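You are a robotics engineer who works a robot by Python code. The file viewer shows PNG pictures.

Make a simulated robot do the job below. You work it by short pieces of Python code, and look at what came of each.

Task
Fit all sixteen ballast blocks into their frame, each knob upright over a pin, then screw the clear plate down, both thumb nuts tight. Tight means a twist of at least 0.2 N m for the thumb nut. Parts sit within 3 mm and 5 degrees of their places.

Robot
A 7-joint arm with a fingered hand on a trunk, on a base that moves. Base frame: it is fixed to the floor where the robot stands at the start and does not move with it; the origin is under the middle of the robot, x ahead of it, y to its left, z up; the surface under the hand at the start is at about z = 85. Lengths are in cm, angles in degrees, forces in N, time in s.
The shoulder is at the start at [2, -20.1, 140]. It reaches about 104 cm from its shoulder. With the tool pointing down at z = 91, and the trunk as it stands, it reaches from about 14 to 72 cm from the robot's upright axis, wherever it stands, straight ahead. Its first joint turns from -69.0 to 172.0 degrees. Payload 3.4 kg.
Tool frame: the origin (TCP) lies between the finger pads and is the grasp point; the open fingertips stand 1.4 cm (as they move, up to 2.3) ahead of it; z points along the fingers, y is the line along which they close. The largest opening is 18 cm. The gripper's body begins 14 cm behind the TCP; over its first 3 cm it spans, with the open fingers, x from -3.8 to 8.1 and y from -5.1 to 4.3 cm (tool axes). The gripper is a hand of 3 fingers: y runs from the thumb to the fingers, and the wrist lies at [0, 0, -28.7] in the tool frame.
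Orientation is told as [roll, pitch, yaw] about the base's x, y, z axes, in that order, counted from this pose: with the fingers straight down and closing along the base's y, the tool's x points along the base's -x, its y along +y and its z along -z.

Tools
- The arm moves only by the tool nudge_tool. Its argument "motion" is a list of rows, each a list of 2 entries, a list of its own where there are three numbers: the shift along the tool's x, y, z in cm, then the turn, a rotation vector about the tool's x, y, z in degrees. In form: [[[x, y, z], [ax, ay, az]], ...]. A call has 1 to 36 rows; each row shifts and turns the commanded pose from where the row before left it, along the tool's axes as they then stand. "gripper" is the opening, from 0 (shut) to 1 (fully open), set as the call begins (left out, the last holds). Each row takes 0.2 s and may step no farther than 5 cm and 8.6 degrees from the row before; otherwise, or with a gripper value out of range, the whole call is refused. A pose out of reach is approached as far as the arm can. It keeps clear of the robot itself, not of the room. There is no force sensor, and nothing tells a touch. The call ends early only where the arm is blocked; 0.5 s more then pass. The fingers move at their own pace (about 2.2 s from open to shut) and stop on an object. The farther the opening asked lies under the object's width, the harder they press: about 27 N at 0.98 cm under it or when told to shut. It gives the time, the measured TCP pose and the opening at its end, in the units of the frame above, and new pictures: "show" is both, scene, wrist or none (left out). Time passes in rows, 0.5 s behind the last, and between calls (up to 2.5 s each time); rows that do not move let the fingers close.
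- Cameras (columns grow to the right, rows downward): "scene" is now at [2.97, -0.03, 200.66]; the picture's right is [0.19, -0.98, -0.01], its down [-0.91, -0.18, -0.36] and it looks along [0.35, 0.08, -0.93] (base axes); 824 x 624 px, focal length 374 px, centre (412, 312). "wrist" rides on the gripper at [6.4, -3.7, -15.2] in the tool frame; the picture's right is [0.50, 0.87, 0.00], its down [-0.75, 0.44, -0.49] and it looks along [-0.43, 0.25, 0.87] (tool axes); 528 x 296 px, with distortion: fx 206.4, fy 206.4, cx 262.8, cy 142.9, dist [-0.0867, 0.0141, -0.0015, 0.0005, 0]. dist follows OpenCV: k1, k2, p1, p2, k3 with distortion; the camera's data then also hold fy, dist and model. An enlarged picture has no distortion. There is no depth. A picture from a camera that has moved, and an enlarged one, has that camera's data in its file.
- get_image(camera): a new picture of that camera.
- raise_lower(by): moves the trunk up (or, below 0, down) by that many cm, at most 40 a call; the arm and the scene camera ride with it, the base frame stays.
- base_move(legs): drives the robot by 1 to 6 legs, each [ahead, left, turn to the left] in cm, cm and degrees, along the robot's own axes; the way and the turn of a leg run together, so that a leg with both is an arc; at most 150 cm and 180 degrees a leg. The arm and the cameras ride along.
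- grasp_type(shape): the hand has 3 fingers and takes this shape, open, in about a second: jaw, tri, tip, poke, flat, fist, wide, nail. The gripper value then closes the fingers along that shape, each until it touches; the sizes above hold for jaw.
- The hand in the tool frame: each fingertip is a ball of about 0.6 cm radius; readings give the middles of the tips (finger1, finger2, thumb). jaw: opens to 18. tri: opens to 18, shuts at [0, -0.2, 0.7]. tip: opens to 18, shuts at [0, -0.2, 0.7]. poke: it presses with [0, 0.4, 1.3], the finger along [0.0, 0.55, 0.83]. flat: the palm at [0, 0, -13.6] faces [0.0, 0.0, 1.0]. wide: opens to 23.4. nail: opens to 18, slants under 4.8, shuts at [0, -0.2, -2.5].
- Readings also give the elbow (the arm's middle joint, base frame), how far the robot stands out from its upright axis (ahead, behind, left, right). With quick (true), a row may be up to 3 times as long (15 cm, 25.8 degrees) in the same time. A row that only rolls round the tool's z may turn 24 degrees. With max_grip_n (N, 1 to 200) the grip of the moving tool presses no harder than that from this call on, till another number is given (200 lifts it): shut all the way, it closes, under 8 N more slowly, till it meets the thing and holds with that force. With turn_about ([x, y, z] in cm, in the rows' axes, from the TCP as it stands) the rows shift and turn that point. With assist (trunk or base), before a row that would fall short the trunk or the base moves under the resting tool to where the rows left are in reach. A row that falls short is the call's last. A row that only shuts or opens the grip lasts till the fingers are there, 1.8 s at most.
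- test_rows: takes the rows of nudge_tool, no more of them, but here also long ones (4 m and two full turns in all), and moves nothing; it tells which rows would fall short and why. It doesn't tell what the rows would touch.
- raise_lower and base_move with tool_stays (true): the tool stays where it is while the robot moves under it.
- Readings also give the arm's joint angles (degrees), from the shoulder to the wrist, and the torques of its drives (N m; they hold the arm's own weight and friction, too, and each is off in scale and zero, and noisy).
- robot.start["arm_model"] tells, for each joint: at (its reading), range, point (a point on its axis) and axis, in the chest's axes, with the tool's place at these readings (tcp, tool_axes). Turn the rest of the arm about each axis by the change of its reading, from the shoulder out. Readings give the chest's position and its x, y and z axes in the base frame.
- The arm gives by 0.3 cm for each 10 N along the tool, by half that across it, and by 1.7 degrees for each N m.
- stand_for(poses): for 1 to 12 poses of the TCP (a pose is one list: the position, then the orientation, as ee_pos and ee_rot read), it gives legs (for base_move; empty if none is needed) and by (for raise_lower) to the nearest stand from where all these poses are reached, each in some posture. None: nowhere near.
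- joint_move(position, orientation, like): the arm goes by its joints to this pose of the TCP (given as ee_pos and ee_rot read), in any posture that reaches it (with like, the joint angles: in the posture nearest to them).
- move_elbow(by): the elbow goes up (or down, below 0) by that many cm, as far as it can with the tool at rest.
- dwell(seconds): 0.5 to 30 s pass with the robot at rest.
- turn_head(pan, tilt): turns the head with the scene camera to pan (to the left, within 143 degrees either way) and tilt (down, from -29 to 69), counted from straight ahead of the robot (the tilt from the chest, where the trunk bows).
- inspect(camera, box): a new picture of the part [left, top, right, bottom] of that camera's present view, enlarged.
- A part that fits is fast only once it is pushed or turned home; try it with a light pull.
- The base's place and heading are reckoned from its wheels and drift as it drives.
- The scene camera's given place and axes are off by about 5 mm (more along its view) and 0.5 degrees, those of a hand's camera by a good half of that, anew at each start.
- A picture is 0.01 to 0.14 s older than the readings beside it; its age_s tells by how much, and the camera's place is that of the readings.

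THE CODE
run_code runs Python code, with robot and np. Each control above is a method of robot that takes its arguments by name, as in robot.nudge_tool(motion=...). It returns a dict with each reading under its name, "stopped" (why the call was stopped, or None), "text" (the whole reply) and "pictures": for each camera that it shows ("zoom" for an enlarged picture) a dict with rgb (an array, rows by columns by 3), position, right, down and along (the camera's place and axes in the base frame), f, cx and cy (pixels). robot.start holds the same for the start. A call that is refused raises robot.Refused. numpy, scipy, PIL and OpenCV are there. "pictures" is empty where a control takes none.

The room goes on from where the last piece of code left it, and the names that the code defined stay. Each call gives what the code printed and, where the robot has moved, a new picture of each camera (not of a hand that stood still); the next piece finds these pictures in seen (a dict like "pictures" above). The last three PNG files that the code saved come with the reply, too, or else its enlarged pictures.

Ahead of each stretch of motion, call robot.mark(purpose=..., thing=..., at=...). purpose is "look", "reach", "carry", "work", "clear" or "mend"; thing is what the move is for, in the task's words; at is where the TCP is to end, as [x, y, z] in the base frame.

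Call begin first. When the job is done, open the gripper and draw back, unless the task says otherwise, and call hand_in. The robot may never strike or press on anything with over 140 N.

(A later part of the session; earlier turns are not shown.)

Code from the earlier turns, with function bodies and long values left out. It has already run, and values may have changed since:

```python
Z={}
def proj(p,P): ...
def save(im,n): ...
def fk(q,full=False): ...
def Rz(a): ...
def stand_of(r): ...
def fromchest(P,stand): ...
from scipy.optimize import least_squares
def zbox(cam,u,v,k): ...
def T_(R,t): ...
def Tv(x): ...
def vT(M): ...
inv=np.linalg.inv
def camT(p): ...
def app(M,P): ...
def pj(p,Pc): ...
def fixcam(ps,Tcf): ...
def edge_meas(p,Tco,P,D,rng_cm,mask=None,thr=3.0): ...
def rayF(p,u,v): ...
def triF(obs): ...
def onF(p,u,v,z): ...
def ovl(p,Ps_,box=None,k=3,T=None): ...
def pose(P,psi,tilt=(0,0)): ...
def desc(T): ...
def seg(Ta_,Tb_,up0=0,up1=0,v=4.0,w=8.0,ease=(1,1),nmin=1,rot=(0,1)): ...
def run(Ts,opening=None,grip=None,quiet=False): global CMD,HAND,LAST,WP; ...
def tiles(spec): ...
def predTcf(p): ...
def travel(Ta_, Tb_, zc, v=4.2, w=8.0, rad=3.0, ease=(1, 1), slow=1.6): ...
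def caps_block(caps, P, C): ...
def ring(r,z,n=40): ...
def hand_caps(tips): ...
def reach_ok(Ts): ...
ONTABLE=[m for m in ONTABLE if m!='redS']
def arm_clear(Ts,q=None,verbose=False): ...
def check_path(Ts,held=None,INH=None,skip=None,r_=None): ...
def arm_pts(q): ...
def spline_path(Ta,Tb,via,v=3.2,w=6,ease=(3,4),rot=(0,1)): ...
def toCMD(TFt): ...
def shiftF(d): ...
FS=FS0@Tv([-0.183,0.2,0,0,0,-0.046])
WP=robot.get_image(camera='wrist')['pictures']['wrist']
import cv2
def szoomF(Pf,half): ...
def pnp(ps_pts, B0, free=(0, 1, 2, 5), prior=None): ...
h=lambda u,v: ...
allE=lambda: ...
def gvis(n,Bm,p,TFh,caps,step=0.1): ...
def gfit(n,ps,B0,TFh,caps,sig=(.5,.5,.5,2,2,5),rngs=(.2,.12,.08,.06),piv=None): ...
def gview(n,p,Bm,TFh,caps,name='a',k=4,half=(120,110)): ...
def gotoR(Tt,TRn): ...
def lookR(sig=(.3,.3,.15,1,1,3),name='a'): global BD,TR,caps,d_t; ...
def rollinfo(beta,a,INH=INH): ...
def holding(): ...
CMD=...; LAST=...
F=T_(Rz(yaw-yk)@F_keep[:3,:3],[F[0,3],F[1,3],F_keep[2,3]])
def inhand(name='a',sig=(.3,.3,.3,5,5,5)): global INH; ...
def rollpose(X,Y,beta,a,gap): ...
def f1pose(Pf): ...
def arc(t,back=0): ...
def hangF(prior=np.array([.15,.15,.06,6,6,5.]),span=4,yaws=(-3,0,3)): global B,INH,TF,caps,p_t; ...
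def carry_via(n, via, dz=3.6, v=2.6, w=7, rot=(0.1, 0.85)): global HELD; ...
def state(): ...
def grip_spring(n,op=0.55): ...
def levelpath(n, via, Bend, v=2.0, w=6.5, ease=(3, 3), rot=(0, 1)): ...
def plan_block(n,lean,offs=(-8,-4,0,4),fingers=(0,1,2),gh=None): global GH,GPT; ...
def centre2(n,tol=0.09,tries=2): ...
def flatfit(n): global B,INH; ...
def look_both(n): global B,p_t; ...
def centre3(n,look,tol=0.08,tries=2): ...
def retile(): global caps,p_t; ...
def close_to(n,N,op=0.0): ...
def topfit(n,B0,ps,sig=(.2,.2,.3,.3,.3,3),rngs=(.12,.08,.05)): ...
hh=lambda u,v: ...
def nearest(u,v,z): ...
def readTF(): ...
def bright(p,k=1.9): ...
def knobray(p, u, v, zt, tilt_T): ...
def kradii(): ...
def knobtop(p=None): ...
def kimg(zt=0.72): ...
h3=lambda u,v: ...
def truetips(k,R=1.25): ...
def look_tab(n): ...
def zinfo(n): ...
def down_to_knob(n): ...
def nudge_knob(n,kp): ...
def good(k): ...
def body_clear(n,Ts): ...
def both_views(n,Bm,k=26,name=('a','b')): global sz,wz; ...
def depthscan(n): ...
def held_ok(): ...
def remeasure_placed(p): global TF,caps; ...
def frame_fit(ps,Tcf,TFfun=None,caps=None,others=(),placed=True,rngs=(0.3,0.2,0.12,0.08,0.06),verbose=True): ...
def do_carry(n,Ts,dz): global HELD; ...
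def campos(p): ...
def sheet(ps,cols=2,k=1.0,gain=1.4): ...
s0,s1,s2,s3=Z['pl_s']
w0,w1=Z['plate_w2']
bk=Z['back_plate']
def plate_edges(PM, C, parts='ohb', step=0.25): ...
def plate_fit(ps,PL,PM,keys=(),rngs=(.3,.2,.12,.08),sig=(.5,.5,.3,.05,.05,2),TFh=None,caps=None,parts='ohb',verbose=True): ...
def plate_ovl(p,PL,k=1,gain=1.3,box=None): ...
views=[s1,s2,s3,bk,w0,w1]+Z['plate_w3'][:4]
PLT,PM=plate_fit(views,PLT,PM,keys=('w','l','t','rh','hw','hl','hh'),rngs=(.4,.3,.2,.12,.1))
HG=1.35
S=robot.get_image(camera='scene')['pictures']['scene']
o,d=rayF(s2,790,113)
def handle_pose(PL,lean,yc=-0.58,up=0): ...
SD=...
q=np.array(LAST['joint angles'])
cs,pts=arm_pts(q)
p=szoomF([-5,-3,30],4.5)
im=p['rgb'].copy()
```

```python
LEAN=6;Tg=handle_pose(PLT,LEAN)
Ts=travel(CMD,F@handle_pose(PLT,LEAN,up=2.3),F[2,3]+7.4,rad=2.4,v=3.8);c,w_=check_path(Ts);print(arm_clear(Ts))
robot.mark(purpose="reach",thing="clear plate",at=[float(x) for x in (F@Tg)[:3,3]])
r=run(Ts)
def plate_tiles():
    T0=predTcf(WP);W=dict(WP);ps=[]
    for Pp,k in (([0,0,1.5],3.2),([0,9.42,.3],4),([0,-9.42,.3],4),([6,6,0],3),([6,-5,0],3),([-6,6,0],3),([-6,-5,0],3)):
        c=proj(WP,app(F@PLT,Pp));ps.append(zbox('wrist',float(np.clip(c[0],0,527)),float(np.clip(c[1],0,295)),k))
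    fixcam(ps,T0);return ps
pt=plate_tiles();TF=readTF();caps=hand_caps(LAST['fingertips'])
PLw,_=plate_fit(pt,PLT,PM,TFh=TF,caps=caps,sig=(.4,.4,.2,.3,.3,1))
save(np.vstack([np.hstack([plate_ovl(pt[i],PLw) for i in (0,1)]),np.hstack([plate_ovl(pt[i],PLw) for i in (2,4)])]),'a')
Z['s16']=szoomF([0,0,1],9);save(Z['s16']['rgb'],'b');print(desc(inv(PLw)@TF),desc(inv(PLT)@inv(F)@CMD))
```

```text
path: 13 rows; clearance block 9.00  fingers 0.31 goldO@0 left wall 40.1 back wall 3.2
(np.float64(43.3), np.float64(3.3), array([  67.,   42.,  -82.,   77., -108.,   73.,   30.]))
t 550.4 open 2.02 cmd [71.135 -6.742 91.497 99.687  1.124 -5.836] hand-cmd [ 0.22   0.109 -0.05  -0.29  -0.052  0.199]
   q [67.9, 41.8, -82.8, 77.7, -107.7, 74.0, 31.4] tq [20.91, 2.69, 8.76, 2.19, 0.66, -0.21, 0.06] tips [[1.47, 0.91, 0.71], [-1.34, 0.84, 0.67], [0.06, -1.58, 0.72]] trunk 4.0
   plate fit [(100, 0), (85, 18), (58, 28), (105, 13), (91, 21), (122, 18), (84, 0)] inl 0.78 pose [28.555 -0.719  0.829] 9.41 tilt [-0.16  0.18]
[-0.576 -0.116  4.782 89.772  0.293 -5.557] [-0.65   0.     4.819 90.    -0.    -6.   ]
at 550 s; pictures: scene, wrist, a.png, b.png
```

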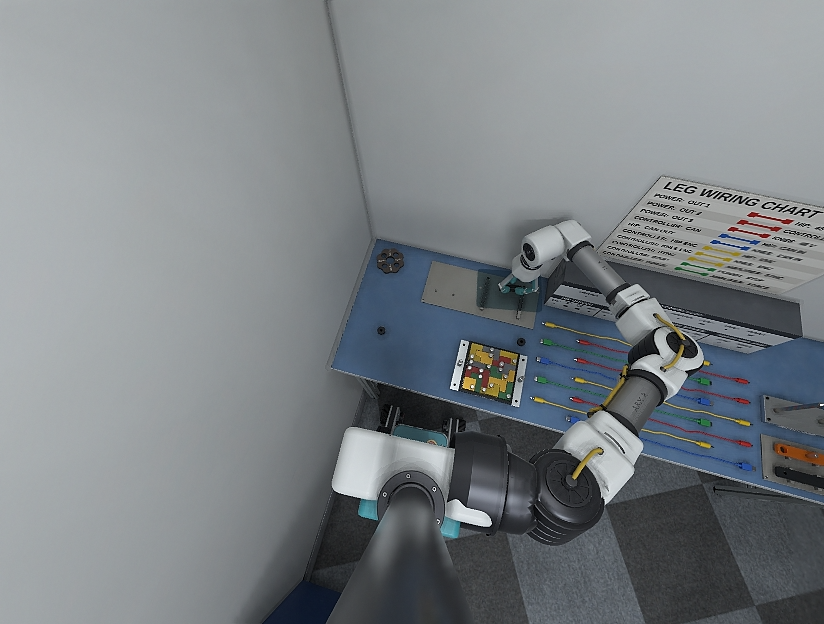

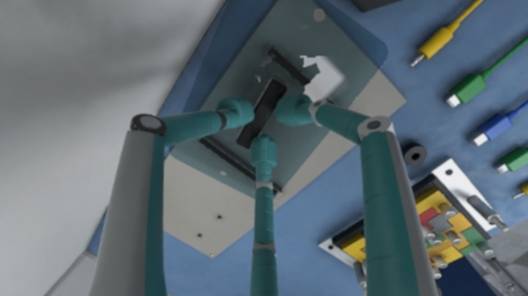

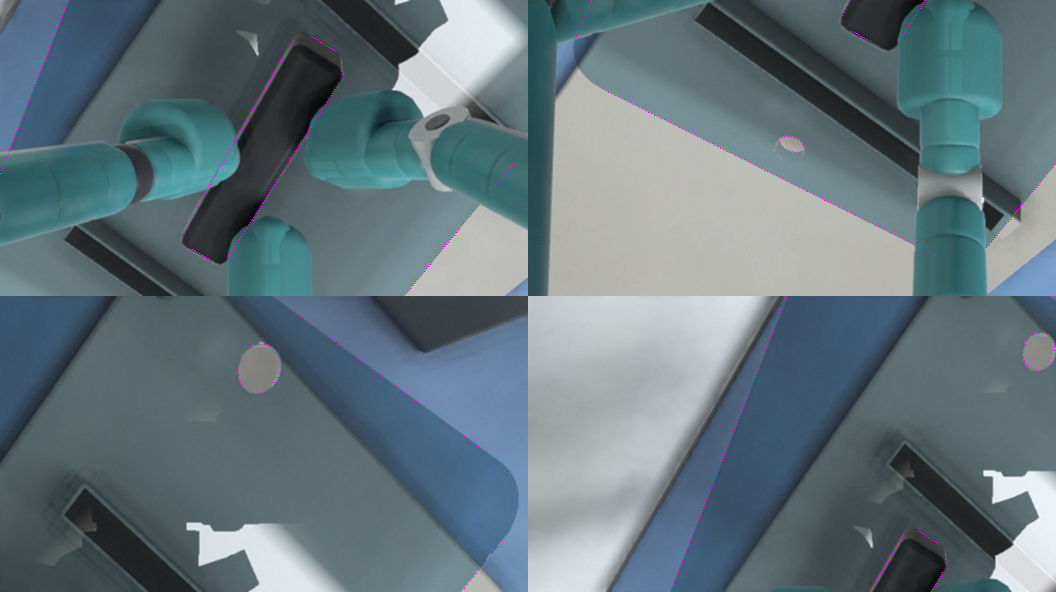

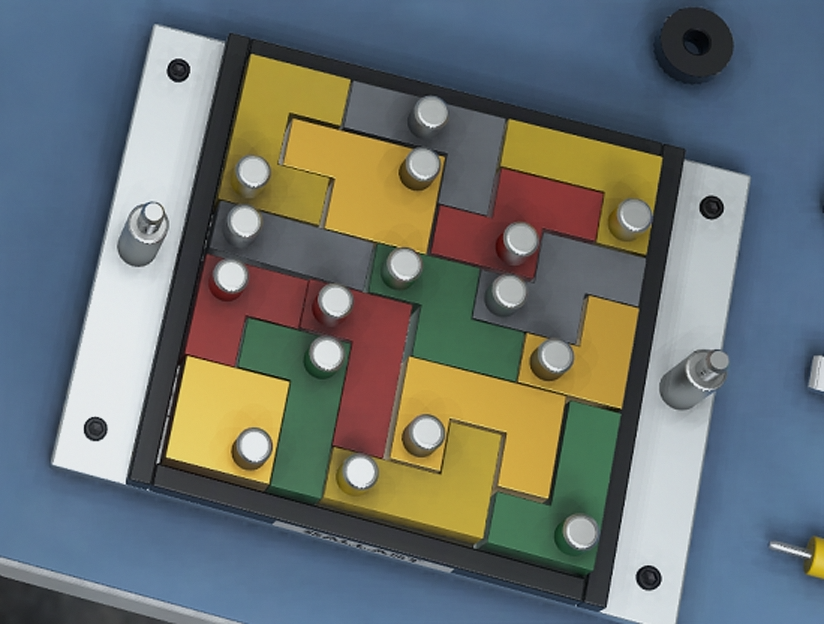

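```python
import inspect as _i
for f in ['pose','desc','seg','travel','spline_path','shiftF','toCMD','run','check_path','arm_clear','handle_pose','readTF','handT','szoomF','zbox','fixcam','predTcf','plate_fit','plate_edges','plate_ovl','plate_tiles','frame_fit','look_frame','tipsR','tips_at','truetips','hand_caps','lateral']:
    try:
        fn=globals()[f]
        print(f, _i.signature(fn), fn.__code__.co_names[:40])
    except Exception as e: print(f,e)
print(PM, PLT, PLw)
print(desc(CMD))
print(LAST.keys())
print(LAST['text'])
```

```text
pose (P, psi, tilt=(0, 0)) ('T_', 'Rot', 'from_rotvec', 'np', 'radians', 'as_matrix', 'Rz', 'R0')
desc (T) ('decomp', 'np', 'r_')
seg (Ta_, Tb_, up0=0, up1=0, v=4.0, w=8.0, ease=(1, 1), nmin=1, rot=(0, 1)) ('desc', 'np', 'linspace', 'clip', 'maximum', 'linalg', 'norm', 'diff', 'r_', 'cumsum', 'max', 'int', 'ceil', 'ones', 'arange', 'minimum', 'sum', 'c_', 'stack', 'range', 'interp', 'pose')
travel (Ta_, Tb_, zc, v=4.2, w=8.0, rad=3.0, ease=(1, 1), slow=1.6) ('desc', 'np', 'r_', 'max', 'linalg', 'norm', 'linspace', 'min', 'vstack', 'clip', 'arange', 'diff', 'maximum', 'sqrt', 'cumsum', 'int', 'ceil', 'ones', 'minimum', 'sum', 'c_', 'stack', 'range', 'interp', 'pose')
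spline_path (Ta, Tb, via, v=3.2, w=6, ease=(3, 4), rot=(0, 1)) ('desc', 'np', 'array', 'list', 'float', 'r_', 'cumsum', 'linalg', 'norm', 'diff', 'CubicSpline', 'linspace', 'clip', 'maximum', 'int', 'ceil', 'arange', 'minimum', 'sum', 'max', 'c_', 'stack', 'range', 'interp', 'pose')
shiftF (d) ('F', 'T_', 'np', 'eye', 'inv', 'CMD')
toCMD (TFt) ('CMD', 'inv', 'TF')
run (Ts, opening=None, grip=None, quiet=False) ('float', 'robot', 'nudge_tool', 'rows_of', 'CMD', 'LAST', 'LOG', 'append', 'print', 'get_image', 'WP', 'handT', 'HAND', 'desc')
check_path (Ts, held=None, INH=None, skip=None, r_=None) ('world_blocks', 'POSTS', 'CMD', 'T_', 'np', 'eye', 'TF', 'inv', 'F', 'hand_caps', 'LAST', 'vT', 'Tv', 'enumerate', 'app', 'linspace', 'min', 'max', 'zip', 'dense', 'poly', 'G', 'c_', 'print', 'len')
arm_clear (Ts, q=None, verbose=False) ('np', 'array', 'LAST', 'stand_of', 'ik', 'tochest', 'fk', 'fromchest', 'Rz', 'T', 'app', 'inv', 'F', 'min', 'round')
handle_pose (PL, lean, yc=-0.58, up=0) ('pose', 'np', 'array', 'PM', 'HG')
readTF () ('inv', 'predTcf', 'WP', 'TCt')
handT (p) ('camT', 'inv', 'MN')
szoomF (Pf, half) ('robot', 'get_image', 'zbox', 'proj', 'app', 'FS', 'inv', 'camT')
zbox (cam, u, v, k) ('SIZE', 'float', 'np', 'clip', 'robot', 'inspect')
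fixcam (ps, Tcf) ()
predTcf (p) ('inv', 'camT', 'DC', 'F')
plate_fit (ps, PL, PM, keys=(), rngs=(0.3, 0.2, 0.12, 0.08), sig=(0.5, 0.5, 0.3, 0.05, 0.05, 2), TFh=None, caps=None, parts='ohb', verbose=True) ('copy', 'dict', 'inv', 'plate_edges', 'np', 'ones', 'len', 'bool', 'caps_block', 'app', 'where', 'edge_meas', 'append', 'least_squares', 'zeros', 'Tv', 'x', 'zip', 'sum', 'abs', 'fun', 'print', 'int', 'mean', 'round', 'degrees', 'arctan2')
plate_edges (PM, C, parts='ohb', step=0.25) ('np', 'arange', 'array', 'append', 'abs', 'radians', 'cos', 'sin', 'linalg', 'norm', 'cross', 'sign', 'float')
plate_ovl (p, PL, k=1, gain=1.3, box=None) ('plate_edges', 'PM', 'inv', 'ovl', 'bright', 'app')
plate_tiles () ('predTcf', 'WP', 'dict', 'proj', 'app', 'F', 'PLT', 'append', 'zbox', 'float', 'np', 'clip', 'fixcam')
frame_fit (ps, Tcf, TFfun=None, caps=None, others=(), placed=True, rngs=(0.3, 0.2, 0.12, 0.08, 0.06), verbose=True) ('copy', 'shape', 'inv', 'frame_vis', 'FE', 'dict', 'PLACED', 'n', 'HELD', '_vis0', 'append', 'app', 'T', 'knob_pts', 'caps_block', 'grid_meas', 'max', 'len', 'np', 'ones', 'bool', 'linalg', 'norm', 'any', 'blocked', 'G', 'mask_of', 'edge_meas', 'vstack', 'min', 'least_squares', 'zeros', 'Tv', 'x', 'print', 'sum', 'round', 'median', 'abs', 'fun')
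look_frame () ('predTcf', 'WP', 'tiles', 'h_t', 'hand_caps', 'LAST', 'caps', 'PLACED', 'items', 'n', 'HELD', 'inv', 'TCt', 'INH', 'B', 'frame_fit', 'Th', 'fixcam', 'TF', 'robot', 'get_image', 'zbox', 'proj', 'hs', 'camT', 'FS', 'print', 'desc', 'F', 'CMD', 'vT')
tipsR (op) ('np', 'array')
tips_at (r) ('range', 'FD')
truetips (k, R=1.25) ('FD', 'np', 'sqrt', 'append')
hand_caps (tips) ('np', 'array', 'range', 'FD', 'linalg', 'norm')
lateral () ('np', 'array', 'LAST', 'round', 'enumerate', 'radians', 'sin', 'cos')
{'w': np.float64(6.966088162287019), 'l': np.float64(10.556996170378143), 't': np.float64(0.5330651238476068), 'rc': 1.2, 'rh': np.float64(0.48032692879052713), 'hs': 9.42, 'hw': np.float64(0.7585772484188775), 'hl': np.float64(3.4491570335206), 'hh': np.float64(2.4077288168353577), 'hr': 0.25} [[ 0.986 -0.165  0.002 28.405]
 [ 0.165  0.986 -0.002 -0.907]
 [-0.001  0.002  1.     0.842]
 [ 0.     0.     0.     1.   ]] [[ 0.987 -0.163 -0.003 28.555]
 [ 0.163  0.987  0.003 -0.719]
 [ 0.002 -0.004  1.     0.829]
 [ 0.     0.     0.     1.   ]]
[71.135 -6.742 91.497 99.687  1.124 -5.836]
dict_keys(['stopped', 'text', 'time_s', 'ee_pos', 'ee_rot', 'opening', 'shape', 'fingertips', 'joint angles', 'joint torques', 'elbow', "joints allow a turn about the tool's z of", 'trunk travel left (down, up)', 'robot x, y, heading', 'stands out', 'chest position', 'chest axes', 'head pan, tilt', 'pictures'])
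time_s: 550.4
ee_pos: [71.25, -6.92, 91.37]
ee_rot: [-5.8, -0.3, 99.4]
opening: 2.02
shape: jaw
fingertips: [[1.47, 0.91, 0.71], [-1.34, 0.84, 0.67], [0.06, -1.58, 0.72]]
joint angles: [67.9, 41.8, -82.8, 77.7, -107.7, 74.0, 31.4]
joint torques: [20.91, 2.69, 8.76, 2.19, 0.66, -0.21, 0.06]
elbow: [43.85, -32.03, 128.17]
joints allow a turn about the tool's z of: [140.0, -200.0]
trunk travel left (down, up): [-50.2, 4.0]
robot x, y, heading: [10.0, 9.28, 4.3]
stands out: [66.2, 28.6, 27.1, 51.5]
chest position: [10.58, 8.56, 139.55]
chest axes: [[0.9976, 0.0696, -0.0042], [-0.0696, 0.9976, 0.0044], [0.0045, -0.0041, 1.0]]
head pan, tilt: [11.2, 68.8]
at 550 s; pictures: none, as the robot has not moved
```

```python
ps=robot.get_image(camera='scene')['pictures']['scene']
pw=robot.get_image(camera='wrist')['pictures']['wrist']
from PIL import Image
Image.fromarray(ps['rgb']).save('s.png')
Image.fromarray(pw['rgb']).resize((1056,592)).save('w.png')
TF=readTF()
print(desc(TF)); print(desc(handle_pose(PLw,6)))
tgt=CMD@inv(TF)@handle_pose(PLw,6)
print(desc(tgt))
z=szoomF([16,8,1],34)
print(type(z))
Image.fromarray(z['rgb']).save('z.png')
```

```text
[27.993 -0.912  5.611 99.187  1.015 -5.593]
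[27.907 -0.818  3.346 99.416  0.799 -6.078]
[71.058 -6.645 89.232 99.914  0.912 -6.323]
<class 'dict'>
at 550 s; pictures: s.png, w.png, z.png
```

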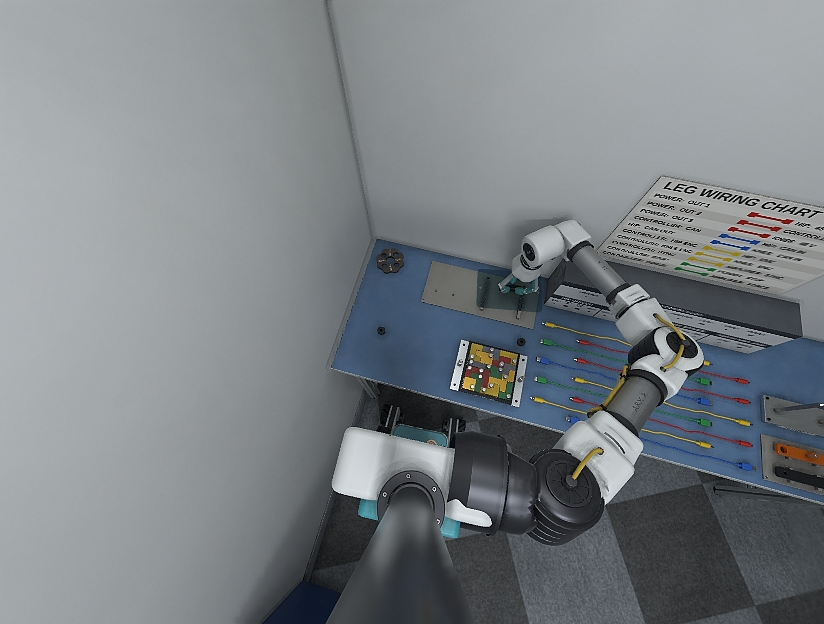

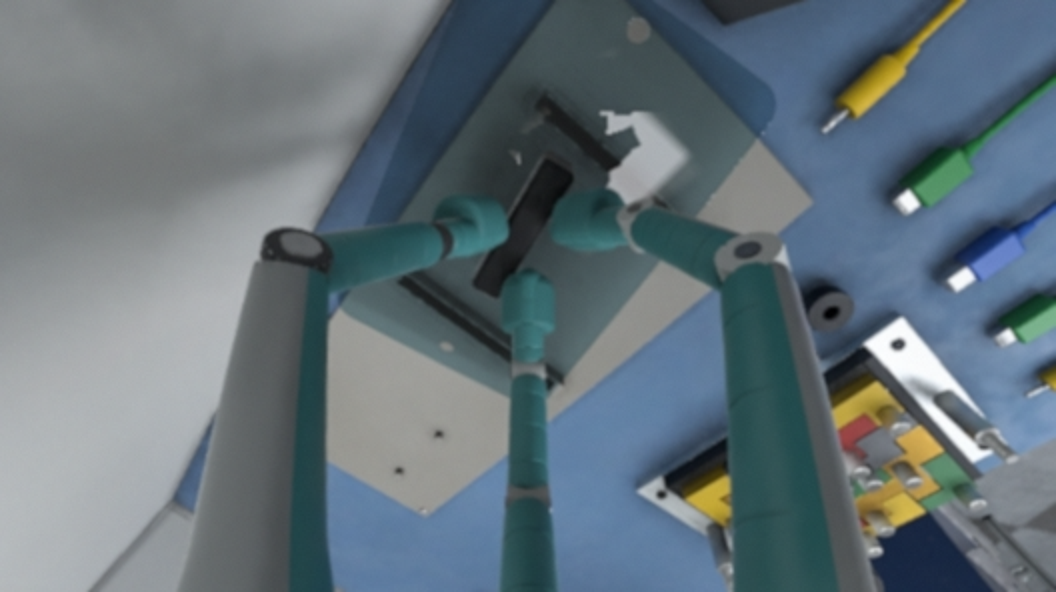

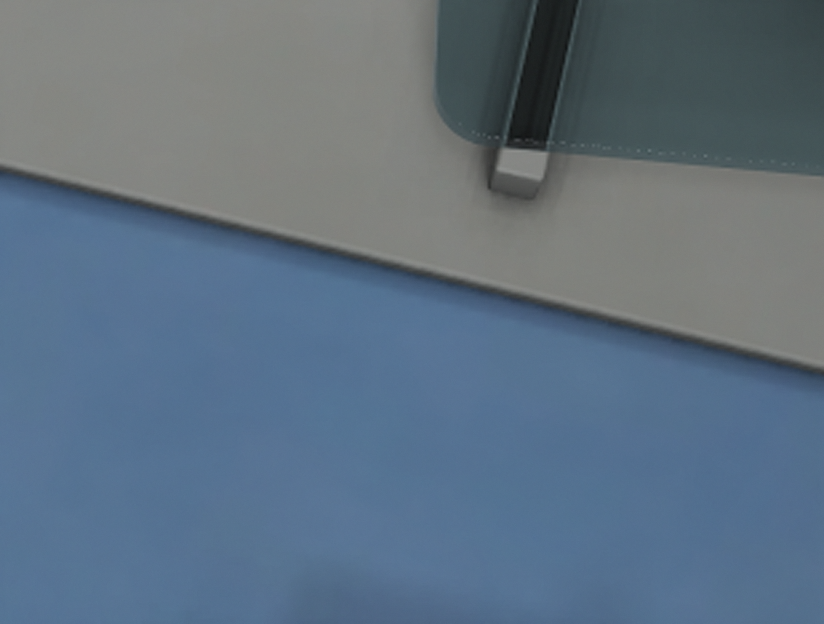

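```python
import dis
tgt=CMD@inv(TF)@handle_pose(PLw,6)
robot.mark(purpose='reach',thing='clear plate',at=[float(x) for x in tgt[:3,3]])
Ts=seg(CMD,tgt,v=0.7,w=2,ease=(3,2))
print([np.round(desc(T),2) for T in Ts])
print(arm_clear(Ts))
run(Ts,opening=3.8,grip=12)
TF=readTF(); print(desc(TF))
```

```text
[array([71.13, -6.73, 91.29, 99.71,  1.11, -5.88]), array([71.11, -6.72, 90.89, 99.75,  1.07, -5.97]), array([71.09, -6.69, 90.28, 99.81,  1.01, -6.1 ]), array([71.08, -6.67, 89.75, 99.86,  0.96, -6.21]), array([71.06, -6.65, 89.41, 99.9 ,  0.93, -6.29]), array([71.06, -6.65, 89.23, 99.91,  0.91, -6.32])]
(np.float64(45.0), np.float64(3.3), array([  66.,   42.,  -83.,   76., -109.,   71.,   31.]))
t 552.0 open 3.71 cmd [71.058 -6.645 89.232 99.914  0.912 -6.323] hand-cmd [ 0.021  0.008 -0.062  0.038  0.013  0.221]
   q [66.2, 41.1, -83.4, 76.7, -109.1, 71.9, 31.4] tq [21.06, 3.02, 8.67, 1.7, 0.65, -0.2, 0.02] tips [[2.17, 1.34, 0.84], [-2.21, 1.23, 0.63], [0.06, -2.47, 0.68]] trunk 4.0
[27.715 -0.916  3.334 99.743  0.865 -6.058]
at 552 s; pictures: scene, wrist
```

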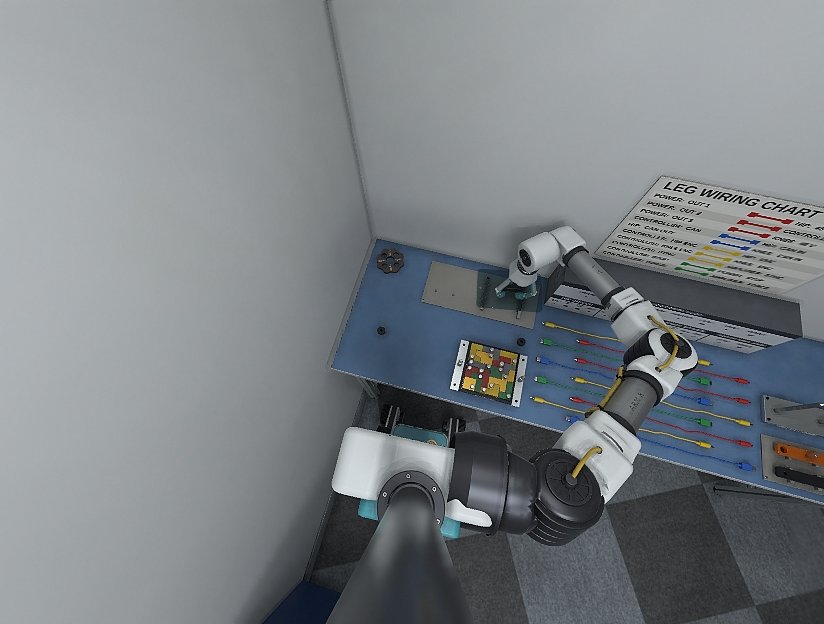

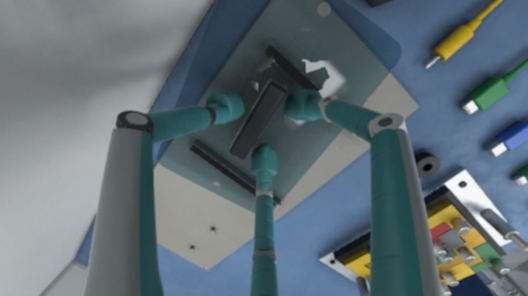

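```python
caps=hand_caps(LAST['fingertips'])
pts=plate_tiles()
PL2,_=plate_fit(pts,PLw,PM,TFh=TF,caps=caps)
print(np.round(inv(PL2)@TF,3)); print(np.round(inv(TF)@PL2,3))
hc=app(inv(TF)@PL2,np.array([0,0,PM['t']+HG]))
print('handle centre in tool',hc)
z=zbox('wrist',262,120,3); fixcam([z],predTcf(WP))
save(plate_ovl(z,PL2),'a.png')
```

```text
plate fit [(143, 0), (83, 18), (47, 27), (97, 0), (59, 0), (120, 18), (76, 0)] inl 0.73 pose [28.473 -0.838  0.826] 9.57 tilt [-0.21  0.1 ]
[[ 0.003 -0.995  0.103 -0.752]
 [-1.    -0.003 -0.     0.043]
 [ 0.001 -0.103 -0.995  2.511]
 [ 0.     0.     0.     1.   ]]
[[ 0.003 -1.     0.001  0.043]
 [-0.995 -0.003 -0.103 -0.489]
 [ 0.103 -0.    -0.995  2.575]
 [ 0.     0.     0.     1.   ]]
handle centre in tool [ 0.044 -0.683  0.702]
at 552 s; pictures: a.png.png
```

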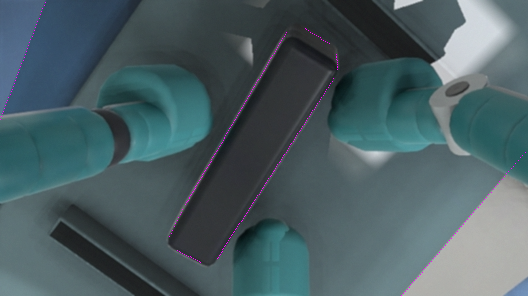

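```python
run([CMD.copy()],opening=0,grip=3)
print(LAST['opening'])
```

```text
t 553.4 open 1.43 cmd [71.058 -6.645 89.232 99.914  0.912 -6.323] hand-cmd [ 0.014 -0.013 -0.053  0.017  0.004  0.216]
   q [66.2, 41.1, -83.4, 76.7, -109.1, 71.9, 31.4] tq [21.76, 3.04, 8.82, 1.99, 0.59, -0.3, 0.07] tips [[0.76, 0.58, 0.87], [-0.77, 0.66, 0.75], [0.03, -2.09, 0.83]] trunk 4.0
1.43
at 553 s; pictures: scene, wrist
```

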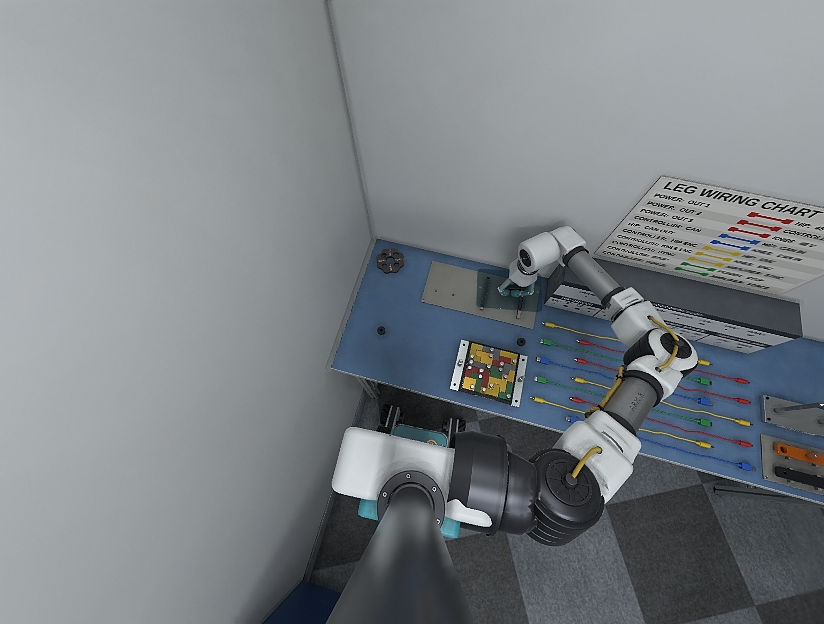

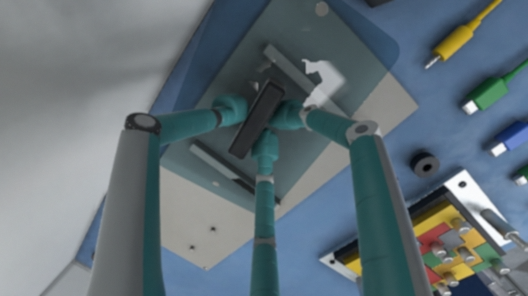

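```python
run([CMD.copy()],opening=0,grip=13)
TF=readTF(); print(desc(TF))
caps=hand_caps(LAST['fingertips'])
pts=plate_tiles()
PL2,_=plate_fit(pts,PL2,PM,TFh=TF,caps=caps)
print(np.round(inv(TF)@PL2,3))
hc=app(inv(TF)@PL2,np.array([0,0,PM['t']+HG]))
print('handle centre in tool',hc)
z=zbox('wrist',262,120,3); fixcam([z],predTcf(WP))
save(plate_ovl(z,PL2),'a')
```

```text
t 554.9 open 1.51 cmd [71.058 -6.645 89.232 99.914  0.912 -6.323] hand-cmd [ 0.028 -0.038 -0.03   0.031 -0.01   0.307]
   q [66.3, 41.1, -83.4, 76.7, -109.1, 72.0, 31.3] tq [23.01, 3.78, 9.73, 2.21, 0.76, -0.14, 0.12] tips [[0.4, 0.47, 0.65], [-0.43, 0.46, 0.71], [-0.04, -1.85, 0.64]] trunk 4.0
[27.722 -0.962  3.367 99.735  0.844 -5.971]
   plate fit [(123, 0), (81, 18), (48, 27), (91, 0), (59, 0), (111, 18), (69, 0)] inl 0.67 pose [28.57  -0.847  0.955] 9.91 tilt [-1.2  -0.04]
[[-0.003 -1.     0.     0.023]
 [-0.996  0.003 -0.084 -0.597]
 [ 0.084 -0.    -0.996  2.488]
 [ 0.     0.     0.     1.   ]]
handle centre in tool [ 0.023 -0.756  0.612]
at 555 s; pictures: scene, wrist, a.png
```

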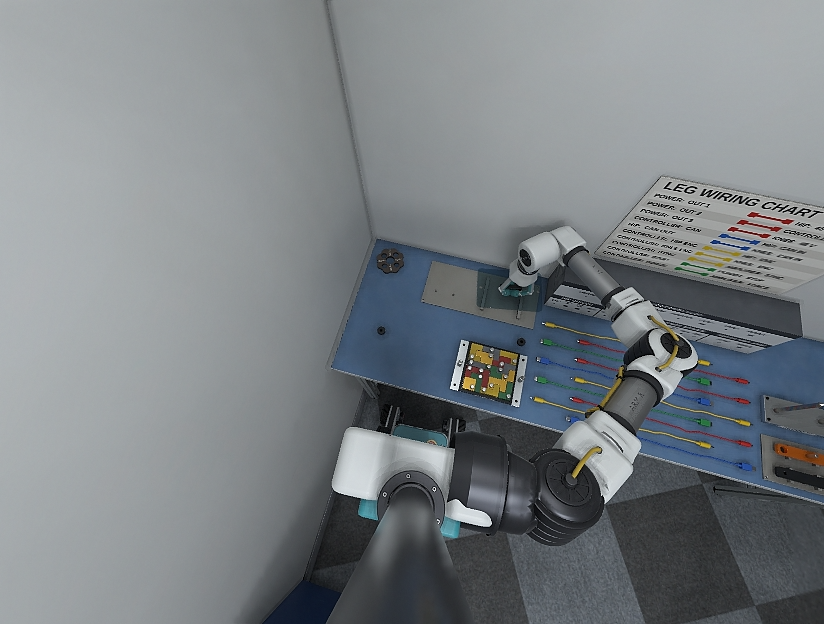

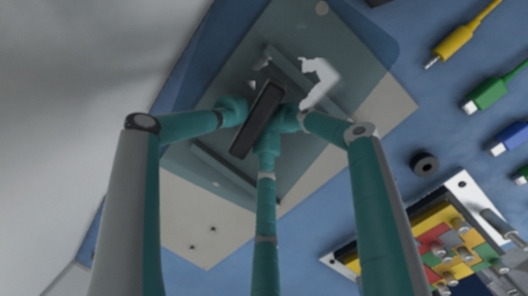

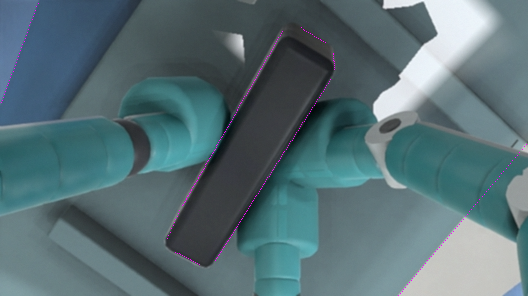

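```python
robot.mark(purpose='carry',thing='clear plate',at=[43.4,-5.8,91.7])
INH=inv(TF)@PL2
HELD=True
tg=shiftF([-1.2,0.4,4.0])
Ts=seg(CMD,tg,v=1.2,w=2,ease=(3,2))
print([np.round(desc(T),2) for T in Ts]); print(arm_clear(Ts))
run(Ts)
TF=readTF(); print(desc(TF))
caps=hand_caps(LAST['fingertips'])
PLT0=PLT.copy()
PLT=TF@INH
pts=plate_tiles()
PL3,_=plate_fit(pts,PLT,PM,TFh=TF,caps=caps,sig=(0.5,0.5,0.3,3,3,3))
print(np.round(inv(TF)@PL3,3))
z=dict(WP); fixcam([z],predTcf(WP))
save(plate_ovl(z,PL3,2),'a')
```

```text
[array([70.95, -6.61, 89.59, 99.91,  0.91, -6.32]), array([70.73, -6.54, 90.31, 99.91,  0.91, -6.32]), array([70.41, -6.43, 91.39, 99.91,  0.91, -6.32]), array([70.13, -6.34, 92.31, 99.91,  0.91, -6.32]), array([69.95, -6.28, 92.92, 99.91,  0.91, -6.32]), array([69.85, -6.25, 93.23, 99.91,  0.91, -6.32])]
(np.float64(44.7), np.float64(3.7), array([  68.,   44.,  -83.,   82., -108.,   75.,   34.]))
t 556.6 open 1.51 cmd [69.855 -6.249 93.232 99.914  0.912 -6.323] hand-cmd [ 0.085 -0.047  0.033  0.003 -0.14   0.416]
   q [68.8, 43.3, -82.5, 82.4, -108.3, 76.0, 34.1] tq [22.57, 3.39, 10.1, 2.03, 0.89, -0.1, -0.01] tips [[0.4, 0.47, 0.65], [-0.27, 0.47, 0.67], [-0.04, -1.85, 0.64]] trunk 4.0
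[26.579 -0.571  7.43  99.708  0.714 -5.862]
   plate fit [(98, 0), (79, 18), (47, 28), (64, 5), (51, 0), (113, 18), (67, 0)] inl 0.72 pose [27.458 -0.456  5.015] 9.96 tilt [-2.34  0.07]
[[-0.004 -1.    -0.003  0.022]
 [-0.998  0.005 -0.063 -0.633]
 [ 0.063  0.003 -0.998  2.494]
 [ 0.     0.     0.     1.   ]]
at 557 s; pictures: scene, wrist, a.png
```

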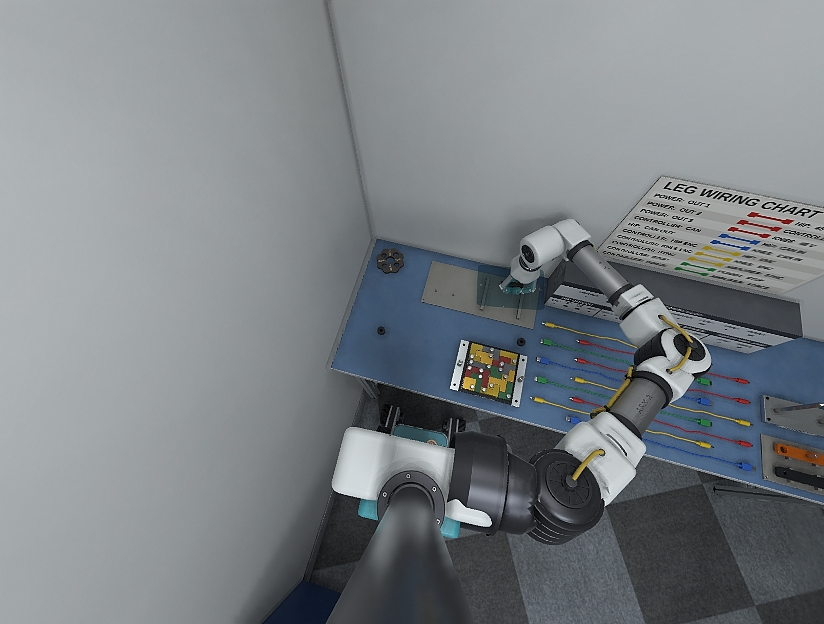

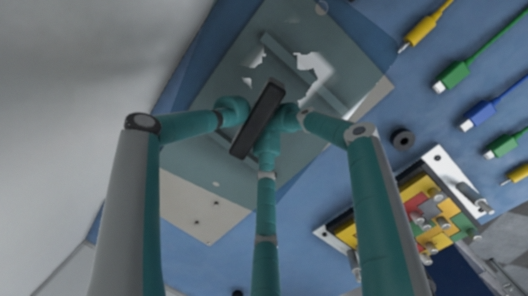

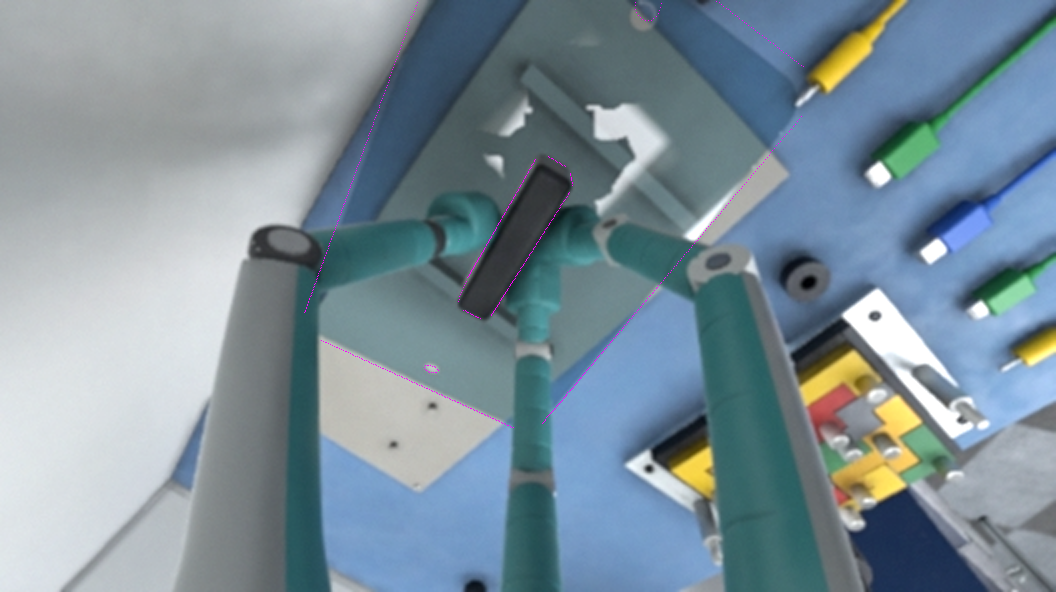

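```python
INH=inv(TF)@PL3
def plateT(x,y,z,yaw=0): return T_(Rz(yaw),np.array([x,y,z],float)) if False else Tv(np.array([x,y,z,0,0,np.radians(yaw)]))
print(np.round(plateT(1,2,3,10),3))
```

```text
[[ 1.    -0.003  0.     1.   ]
 [ 0.003  1.     0.     2.   ]
 [ 0.     0.     1.     3.   ]
 [ 0.     0.     0.     1.   ]]
at 557 s; pictures: none, as the robot has not moved
```

```python
def plateT(x,y,z,yaw=0): return Tv(np.array([x,y,z,0,0,yaw],float))
print(np.round(plateT(1,2,3,10),3))
tgF=plateT(0,0,5.9)@inv(INH)
tg=toCMD(tgF)
print(desc(tgF),desc(tg))
mid=(np.array(desc(CMD)[:3])*0.55+np.array(desc(tg)[:3])*0.45); mid[2]=desc(tg)[2]+1.3
Ts=spline_path(CMD,tg,[mid],v=3.0,w=4,ease=(4,5),rot=(0.1,0.9))
X=inv(CMD)
for T in Ts:
    P=TF@inv(CMD)@T@INH
    cs=app(P,np.array([[sx*PM['w'],sy*PM['l'],0] for sx in(-1,1) for sy in(-1,1)]))
    print(np.round(desc(T),2),'plate',np.round(P[:3,3],2),'minz',round(cs[:,2].min(),2),'maxX',round(cs[:,0].max(),2),'minY',round(cs[:,1].min(),2))
print(arm_clear(Ts))
```

```text
[[ 0.985 -0.174  0.     1.   ]
 [ 0.174  0.985  0.     2.   ]
 [ 0.     0.     1.     3.   ]
 [ 0.     0.     0.     1.   ]]
[-0.789  0.018  8.349 89.741  0.163 -3.607] [42.479 -5.764 93.931 89.949  0.353 -4.07 ]
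[69.15 -6.24 93.39 99.91  0.91 -6.32] plate [26.75 -0.44  5.18] minz 4.81 maxX 35.43 minY -12.04
[67.73 -6.21 93.71 99.91  0.91 -6.32] plate [25.33 -0.41  5.51] minz 5.14 maxX 34.01 minY -12.01
[65.59 -6.17 94.15 99.19  0.87 -6.16] plate [23.2  -0.37  5.97] minz 5.64 maxX 31.76 minY -11.91
[62.73 -6.12 94.68 97.88  0.8  -5.86] plate [20.33 -0.33  6.51] minz 6.23 maxX 28.68 minY -11.74
[59.85 -6.07 95.06 96.57  0.72 -5.57] plate [17.44 -0.28  6.91] minz 6.69 maxX 25.57 minY -11.57
[56.94 -6.02 95.25 95.26  0.65 -5.27] plate [14.53 -0.23  7.12] minz 6.95 maxX 22.44 minY -11.39
[54.04 -5.97 95.23 93.95  0.58 -4.97] plate [11.6  -0.19  7.12] minz 6.99 maxX 19.29 minY -11.21
[51.13 -5.92 95.04 92.64  0.5  -4.68] plate [ 8.69 -0.15  6.95] minz 6.87 maxX 16.14 minY -11.02
[48.24 -5.87 94.74 91.33  0.43 -4.38] plate [ 5.78 -0.1   6.66] minz 6.62 maxX 13.0 minY -10.82
[45.93 -5.83 94.43 90.28  0.37 -4.14] plate [ 3.46 -0.07  6.37] minz 6.37 maxX 10.49 minY -10.66
[44.21 -5.79 94.19 89.95  0.35 -4.07] plate [ 1.73 -0.04  6.14] minz 6.14 maxX 8.69 minY -10.59
[43.05 -5.77 94.02 89.95  0.35 -4.07] plate [ 0.58 -0.01  5.98] minz 5.98 maxX 7.54 minY -10.57
[42.48 -5.76 93.93 89.95  0.35 -4.07] plate [-0.   0.   5.9] minz 5.9 maxX 6.97 minY -10.56
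(np.float64(44.4), np.float64(5.1), array([  60.,   60.,  -87.,  130., -120.,   81.,   76.]))
at 557 s; pictures: none, as the robot has not moved
```

```python
run(Ts)
TF=readTF(); print(desc(TF))
caps=hand_caps(LAST['fingertips'])
PLT=TF@INH
z=dict(WP); fixcam([z],predTcf(WP))
save(plate_ovl(z,PLT,2),'a')
s=szoomF([0,0,4],6)
save(bright(s['rgb'],1.3) if False else Image.fromarray(s['rgb']),'b')
```

```text
t 560.2 open 1.51 cmd [42.479 -5.764 93.931 89.949  0.353 -4.07 ] hand-cmd [ 0.234 -0.272  0.018  0.027 -0.122  0.295]
   q [61.0, 58.8, -86.7, 129.9, -119.1, 82.2, 76.6] tq [13.21, 5.12, 7.44, 3.68, 0.78, -0.14, 0.02] tips [[0.4, 0.47, 0.65], [-0.27, 0.47, 0.67], [-0.04, -1.85, 0.64]] trunk 4.0
[-0.646 -0.218  8.127 89.767  0.184 -3.721]
Traceback (most recent call last):
  File "code310", line 9, in <module>
    save(bright(s['rgb'],1.3) if False else Image.fromarray(s['rgb']),'b')
    ~~~~^^^^^^^^^^^^^^^^^^^^^^^^^^^^^^^^^^^^^^^^^^^^^^^^^^^^^^^^^^^^^^^^^^
  File "code2", line 39, in save
    def save(im,n): Image.fromarray(im).save(n+".png")
                    ~~~~~~~~~~~~~~~^^^^
TypeError: a bytes-like object is required, not 'Image'
at 560 s; pictures: scene, wrist, a.png
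```

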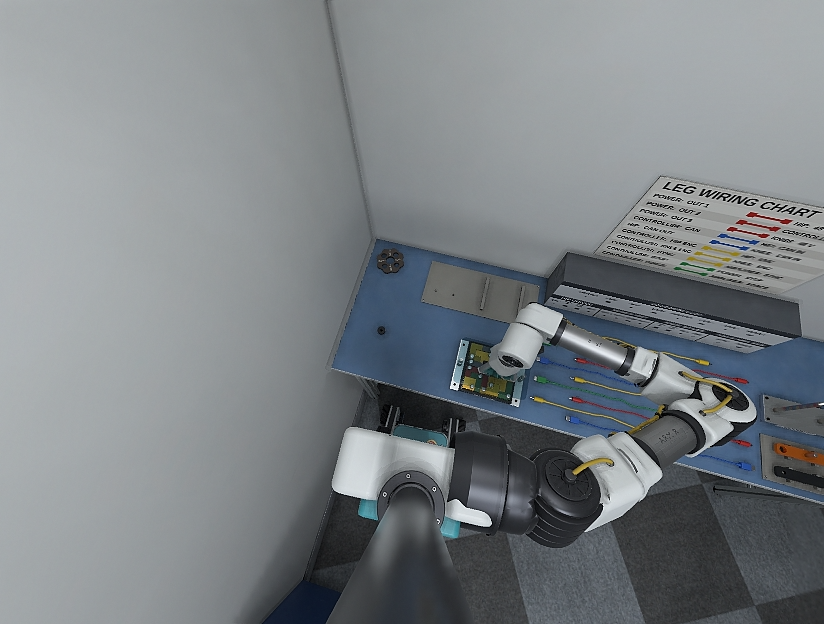

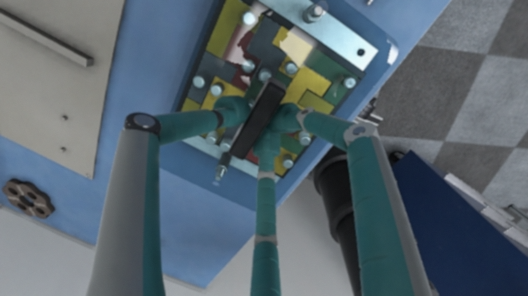

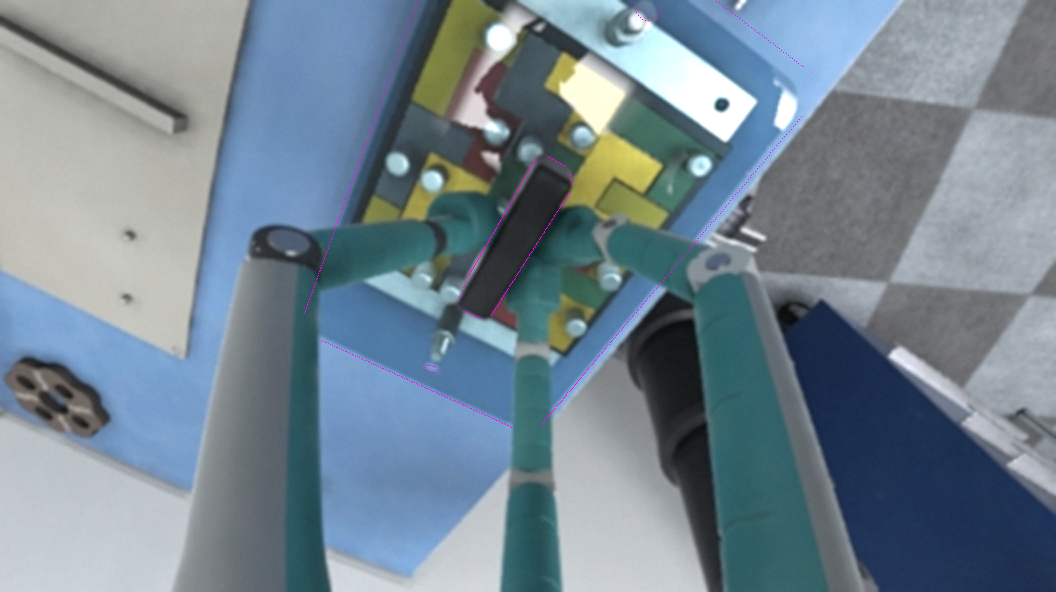

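```python
Tcf=predTcf(WP)
zw=dict(WP); fixcam([zw],Tcf)
def stud_pts(sg):
    a=np.radians(np.arange(0,360,10))
    out=[]
    for r,z in((0.4,4.87),(0.7,3.4),(0.4,3.4)):
        out.append(np.c_[r*np.cos(a),sg*9.42+r*np.sin(a),np.full(len(a),z)])
    return np.vstack(out)
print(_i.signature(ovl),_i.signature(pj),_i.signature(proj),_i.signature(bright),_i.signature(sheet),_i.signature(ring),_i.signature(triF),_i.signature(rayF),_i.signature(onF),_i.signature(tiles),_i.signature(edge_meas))
zs=[]
for sg in(1,-1):
    uv=pj(zw,np.array([[0,sg*9.42,5.0]]))[0]
    print(uv)
    z=zbox('wrist',float(uv[0]),float(uv[1]),6); fixcam([z],Tcf); zs.append(z)
save(np.vstack([cv2.resize(z['rgb'],None,fx=2,fy=2,interpolation=cv2.INTER_CUBIC) for z in zs]),'a')
s=szoomF([0,0,4],6)
save(s['rgb'],'b')
```

```text
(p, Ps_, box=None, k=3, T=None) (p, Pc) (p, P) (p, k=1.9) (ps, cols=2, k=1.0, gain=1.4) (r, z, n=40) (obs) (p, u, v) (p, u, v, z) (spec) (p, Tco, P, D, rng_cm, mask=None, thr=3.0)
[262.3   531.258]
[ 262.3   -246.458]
at 560 s; pictures: a.png, b.png
```

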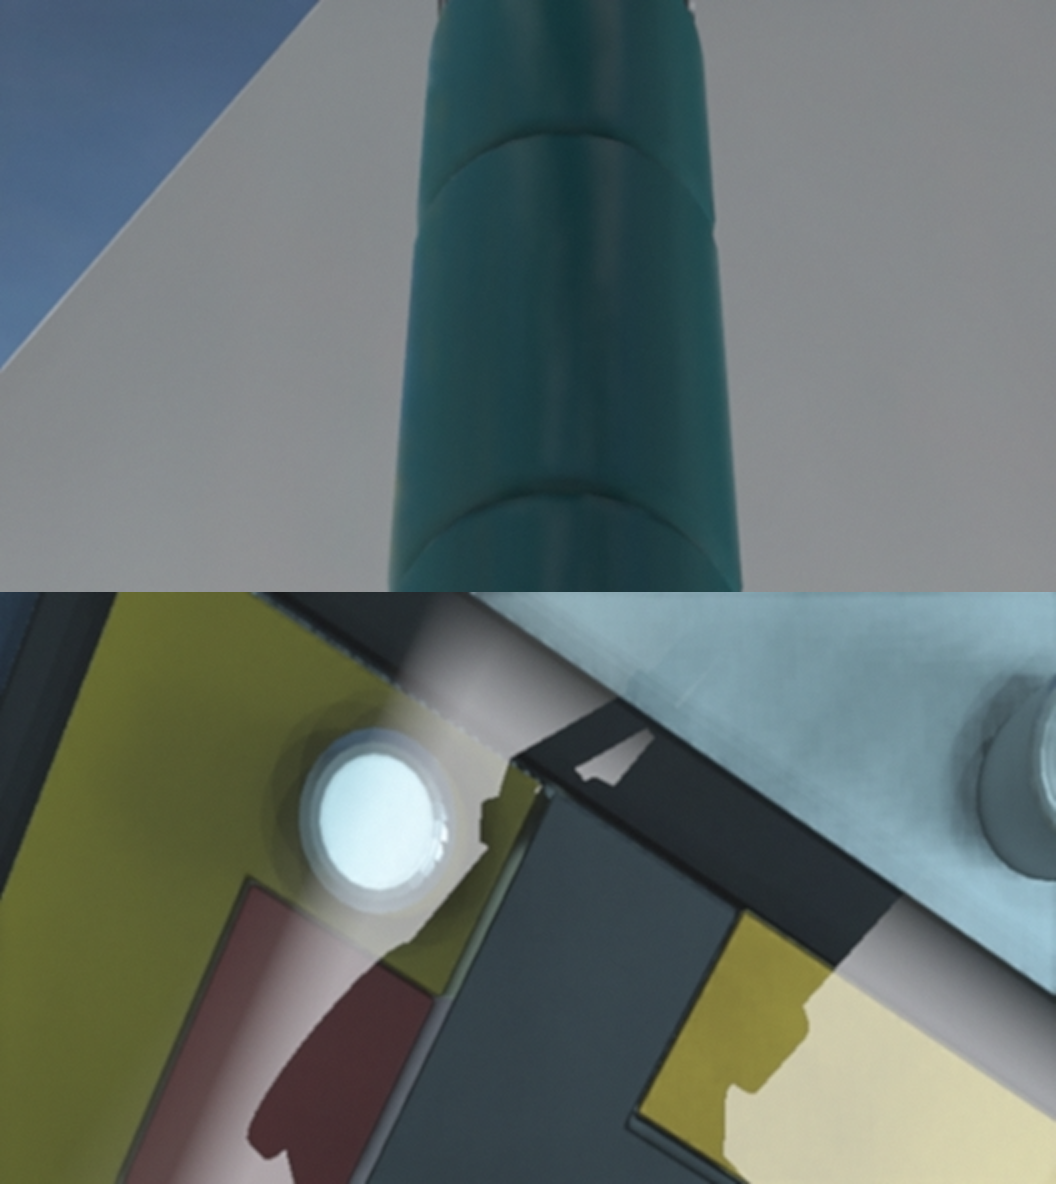

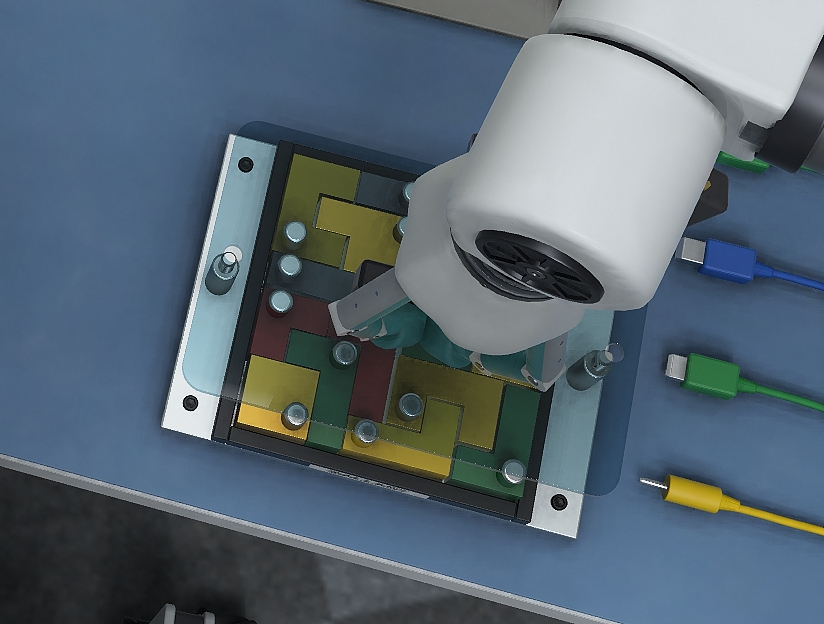

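```python
def pF(p,P): return pj(p,app(p['Tcf'],np.atleast_2d(np.array(P,float))))
def draw(p,sets,k=2,box=None,gain=1.0):
    im=np.clip(p['rgb'].astype(float)*gain,0,255).astype(np.uint8)
    x0=y0=0
    if box is not None:
        x0,y0,x1,y1=[int(round(b)) for b in box]; x0=max(x0,0);y0=max(y0,0); im=im[y0:y1,x0:x1]
    im=cv2.resize(im,None,fx=k,fy=k,interpolation=cv2.INTER_CUBIC).copy()
    for P,c in sets:
        uv=pF(p,P)
        for u,v in uv:
            x=int(round((u-x0+0.5)*k-0.5)); y=int(round((v-y0+0.5)*k-0.5))
            if 0<=x<im.shape[1] and 0<=y<im.shape[0]: cv2.circle(im,(x,y),1,c,-1)
    return im
def hole_pts(PL,sg,zs=(0,None)):
    a=np.radians(np.arange(0,360,15)); out=[]
    for z in (0,PM['t']):
        out.append(np.c_[PM['rh']*np.cos(a),sg*PM['hs']+PM['rh']*np.sin(a),np.full(len(a),z)])
    return app(PL,np.vstack(out))
def hole_views(PL,Tcf,k=4,ov=True):
    ims=[];zs=[]
    zw=dict(WP); fixcam([zw],Tcf)
    for sg in(1,-1):
        c=np.array([0,sg*9.42,4.9])
        uv=pF(zw,c)[0]
        z=zbox('wrist',float(uv[0]),float(uv[1]),6); fixcam([z],Tcf); zs.append(z)
        uv=pF(z,c)[0]; x0=int(np.clip(uv[0]-65,0,528-130)); y0=int(np.clip(uv[1]-65,0,296-130))
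        ims.append(draw(z,[(stud_pts(sg),(255,0,0)),(hole_pts(PL,sg),(0,255,0))] if ov else [],k,(x0,y0,x0+130,y0+130)))
    return np.hstack(ims),zs
a,zs=hole_views(PLT,Tcf); b,_=hole_views(PLT,Tcf,ov=False)
save(np.vstack([a,b]),'a')
def scene_holes(PL,s,k=6,ov=True):
    ims=[]
    for sg in(1,-1):
        uv=pF(s,[0,sg*9.42,4.5])[0]; x0=int(uv[0]-43); y0=int(uv[1]-43)
        ims.append(draw(s,[(stud_pts(sg),(255,0,0)),(hole_pts(PL,sg),(0,255,0))] if ov else [],k,(x0,y0,x0+86,y0+86),1.2))
    return np.hstack(ims)
save(np.vstack([scene_holes(PLT,s),scene_holes(PLT,s,ov=False)]),'b')
```

```text
at 560 s; pictures: a.png, b.png
```

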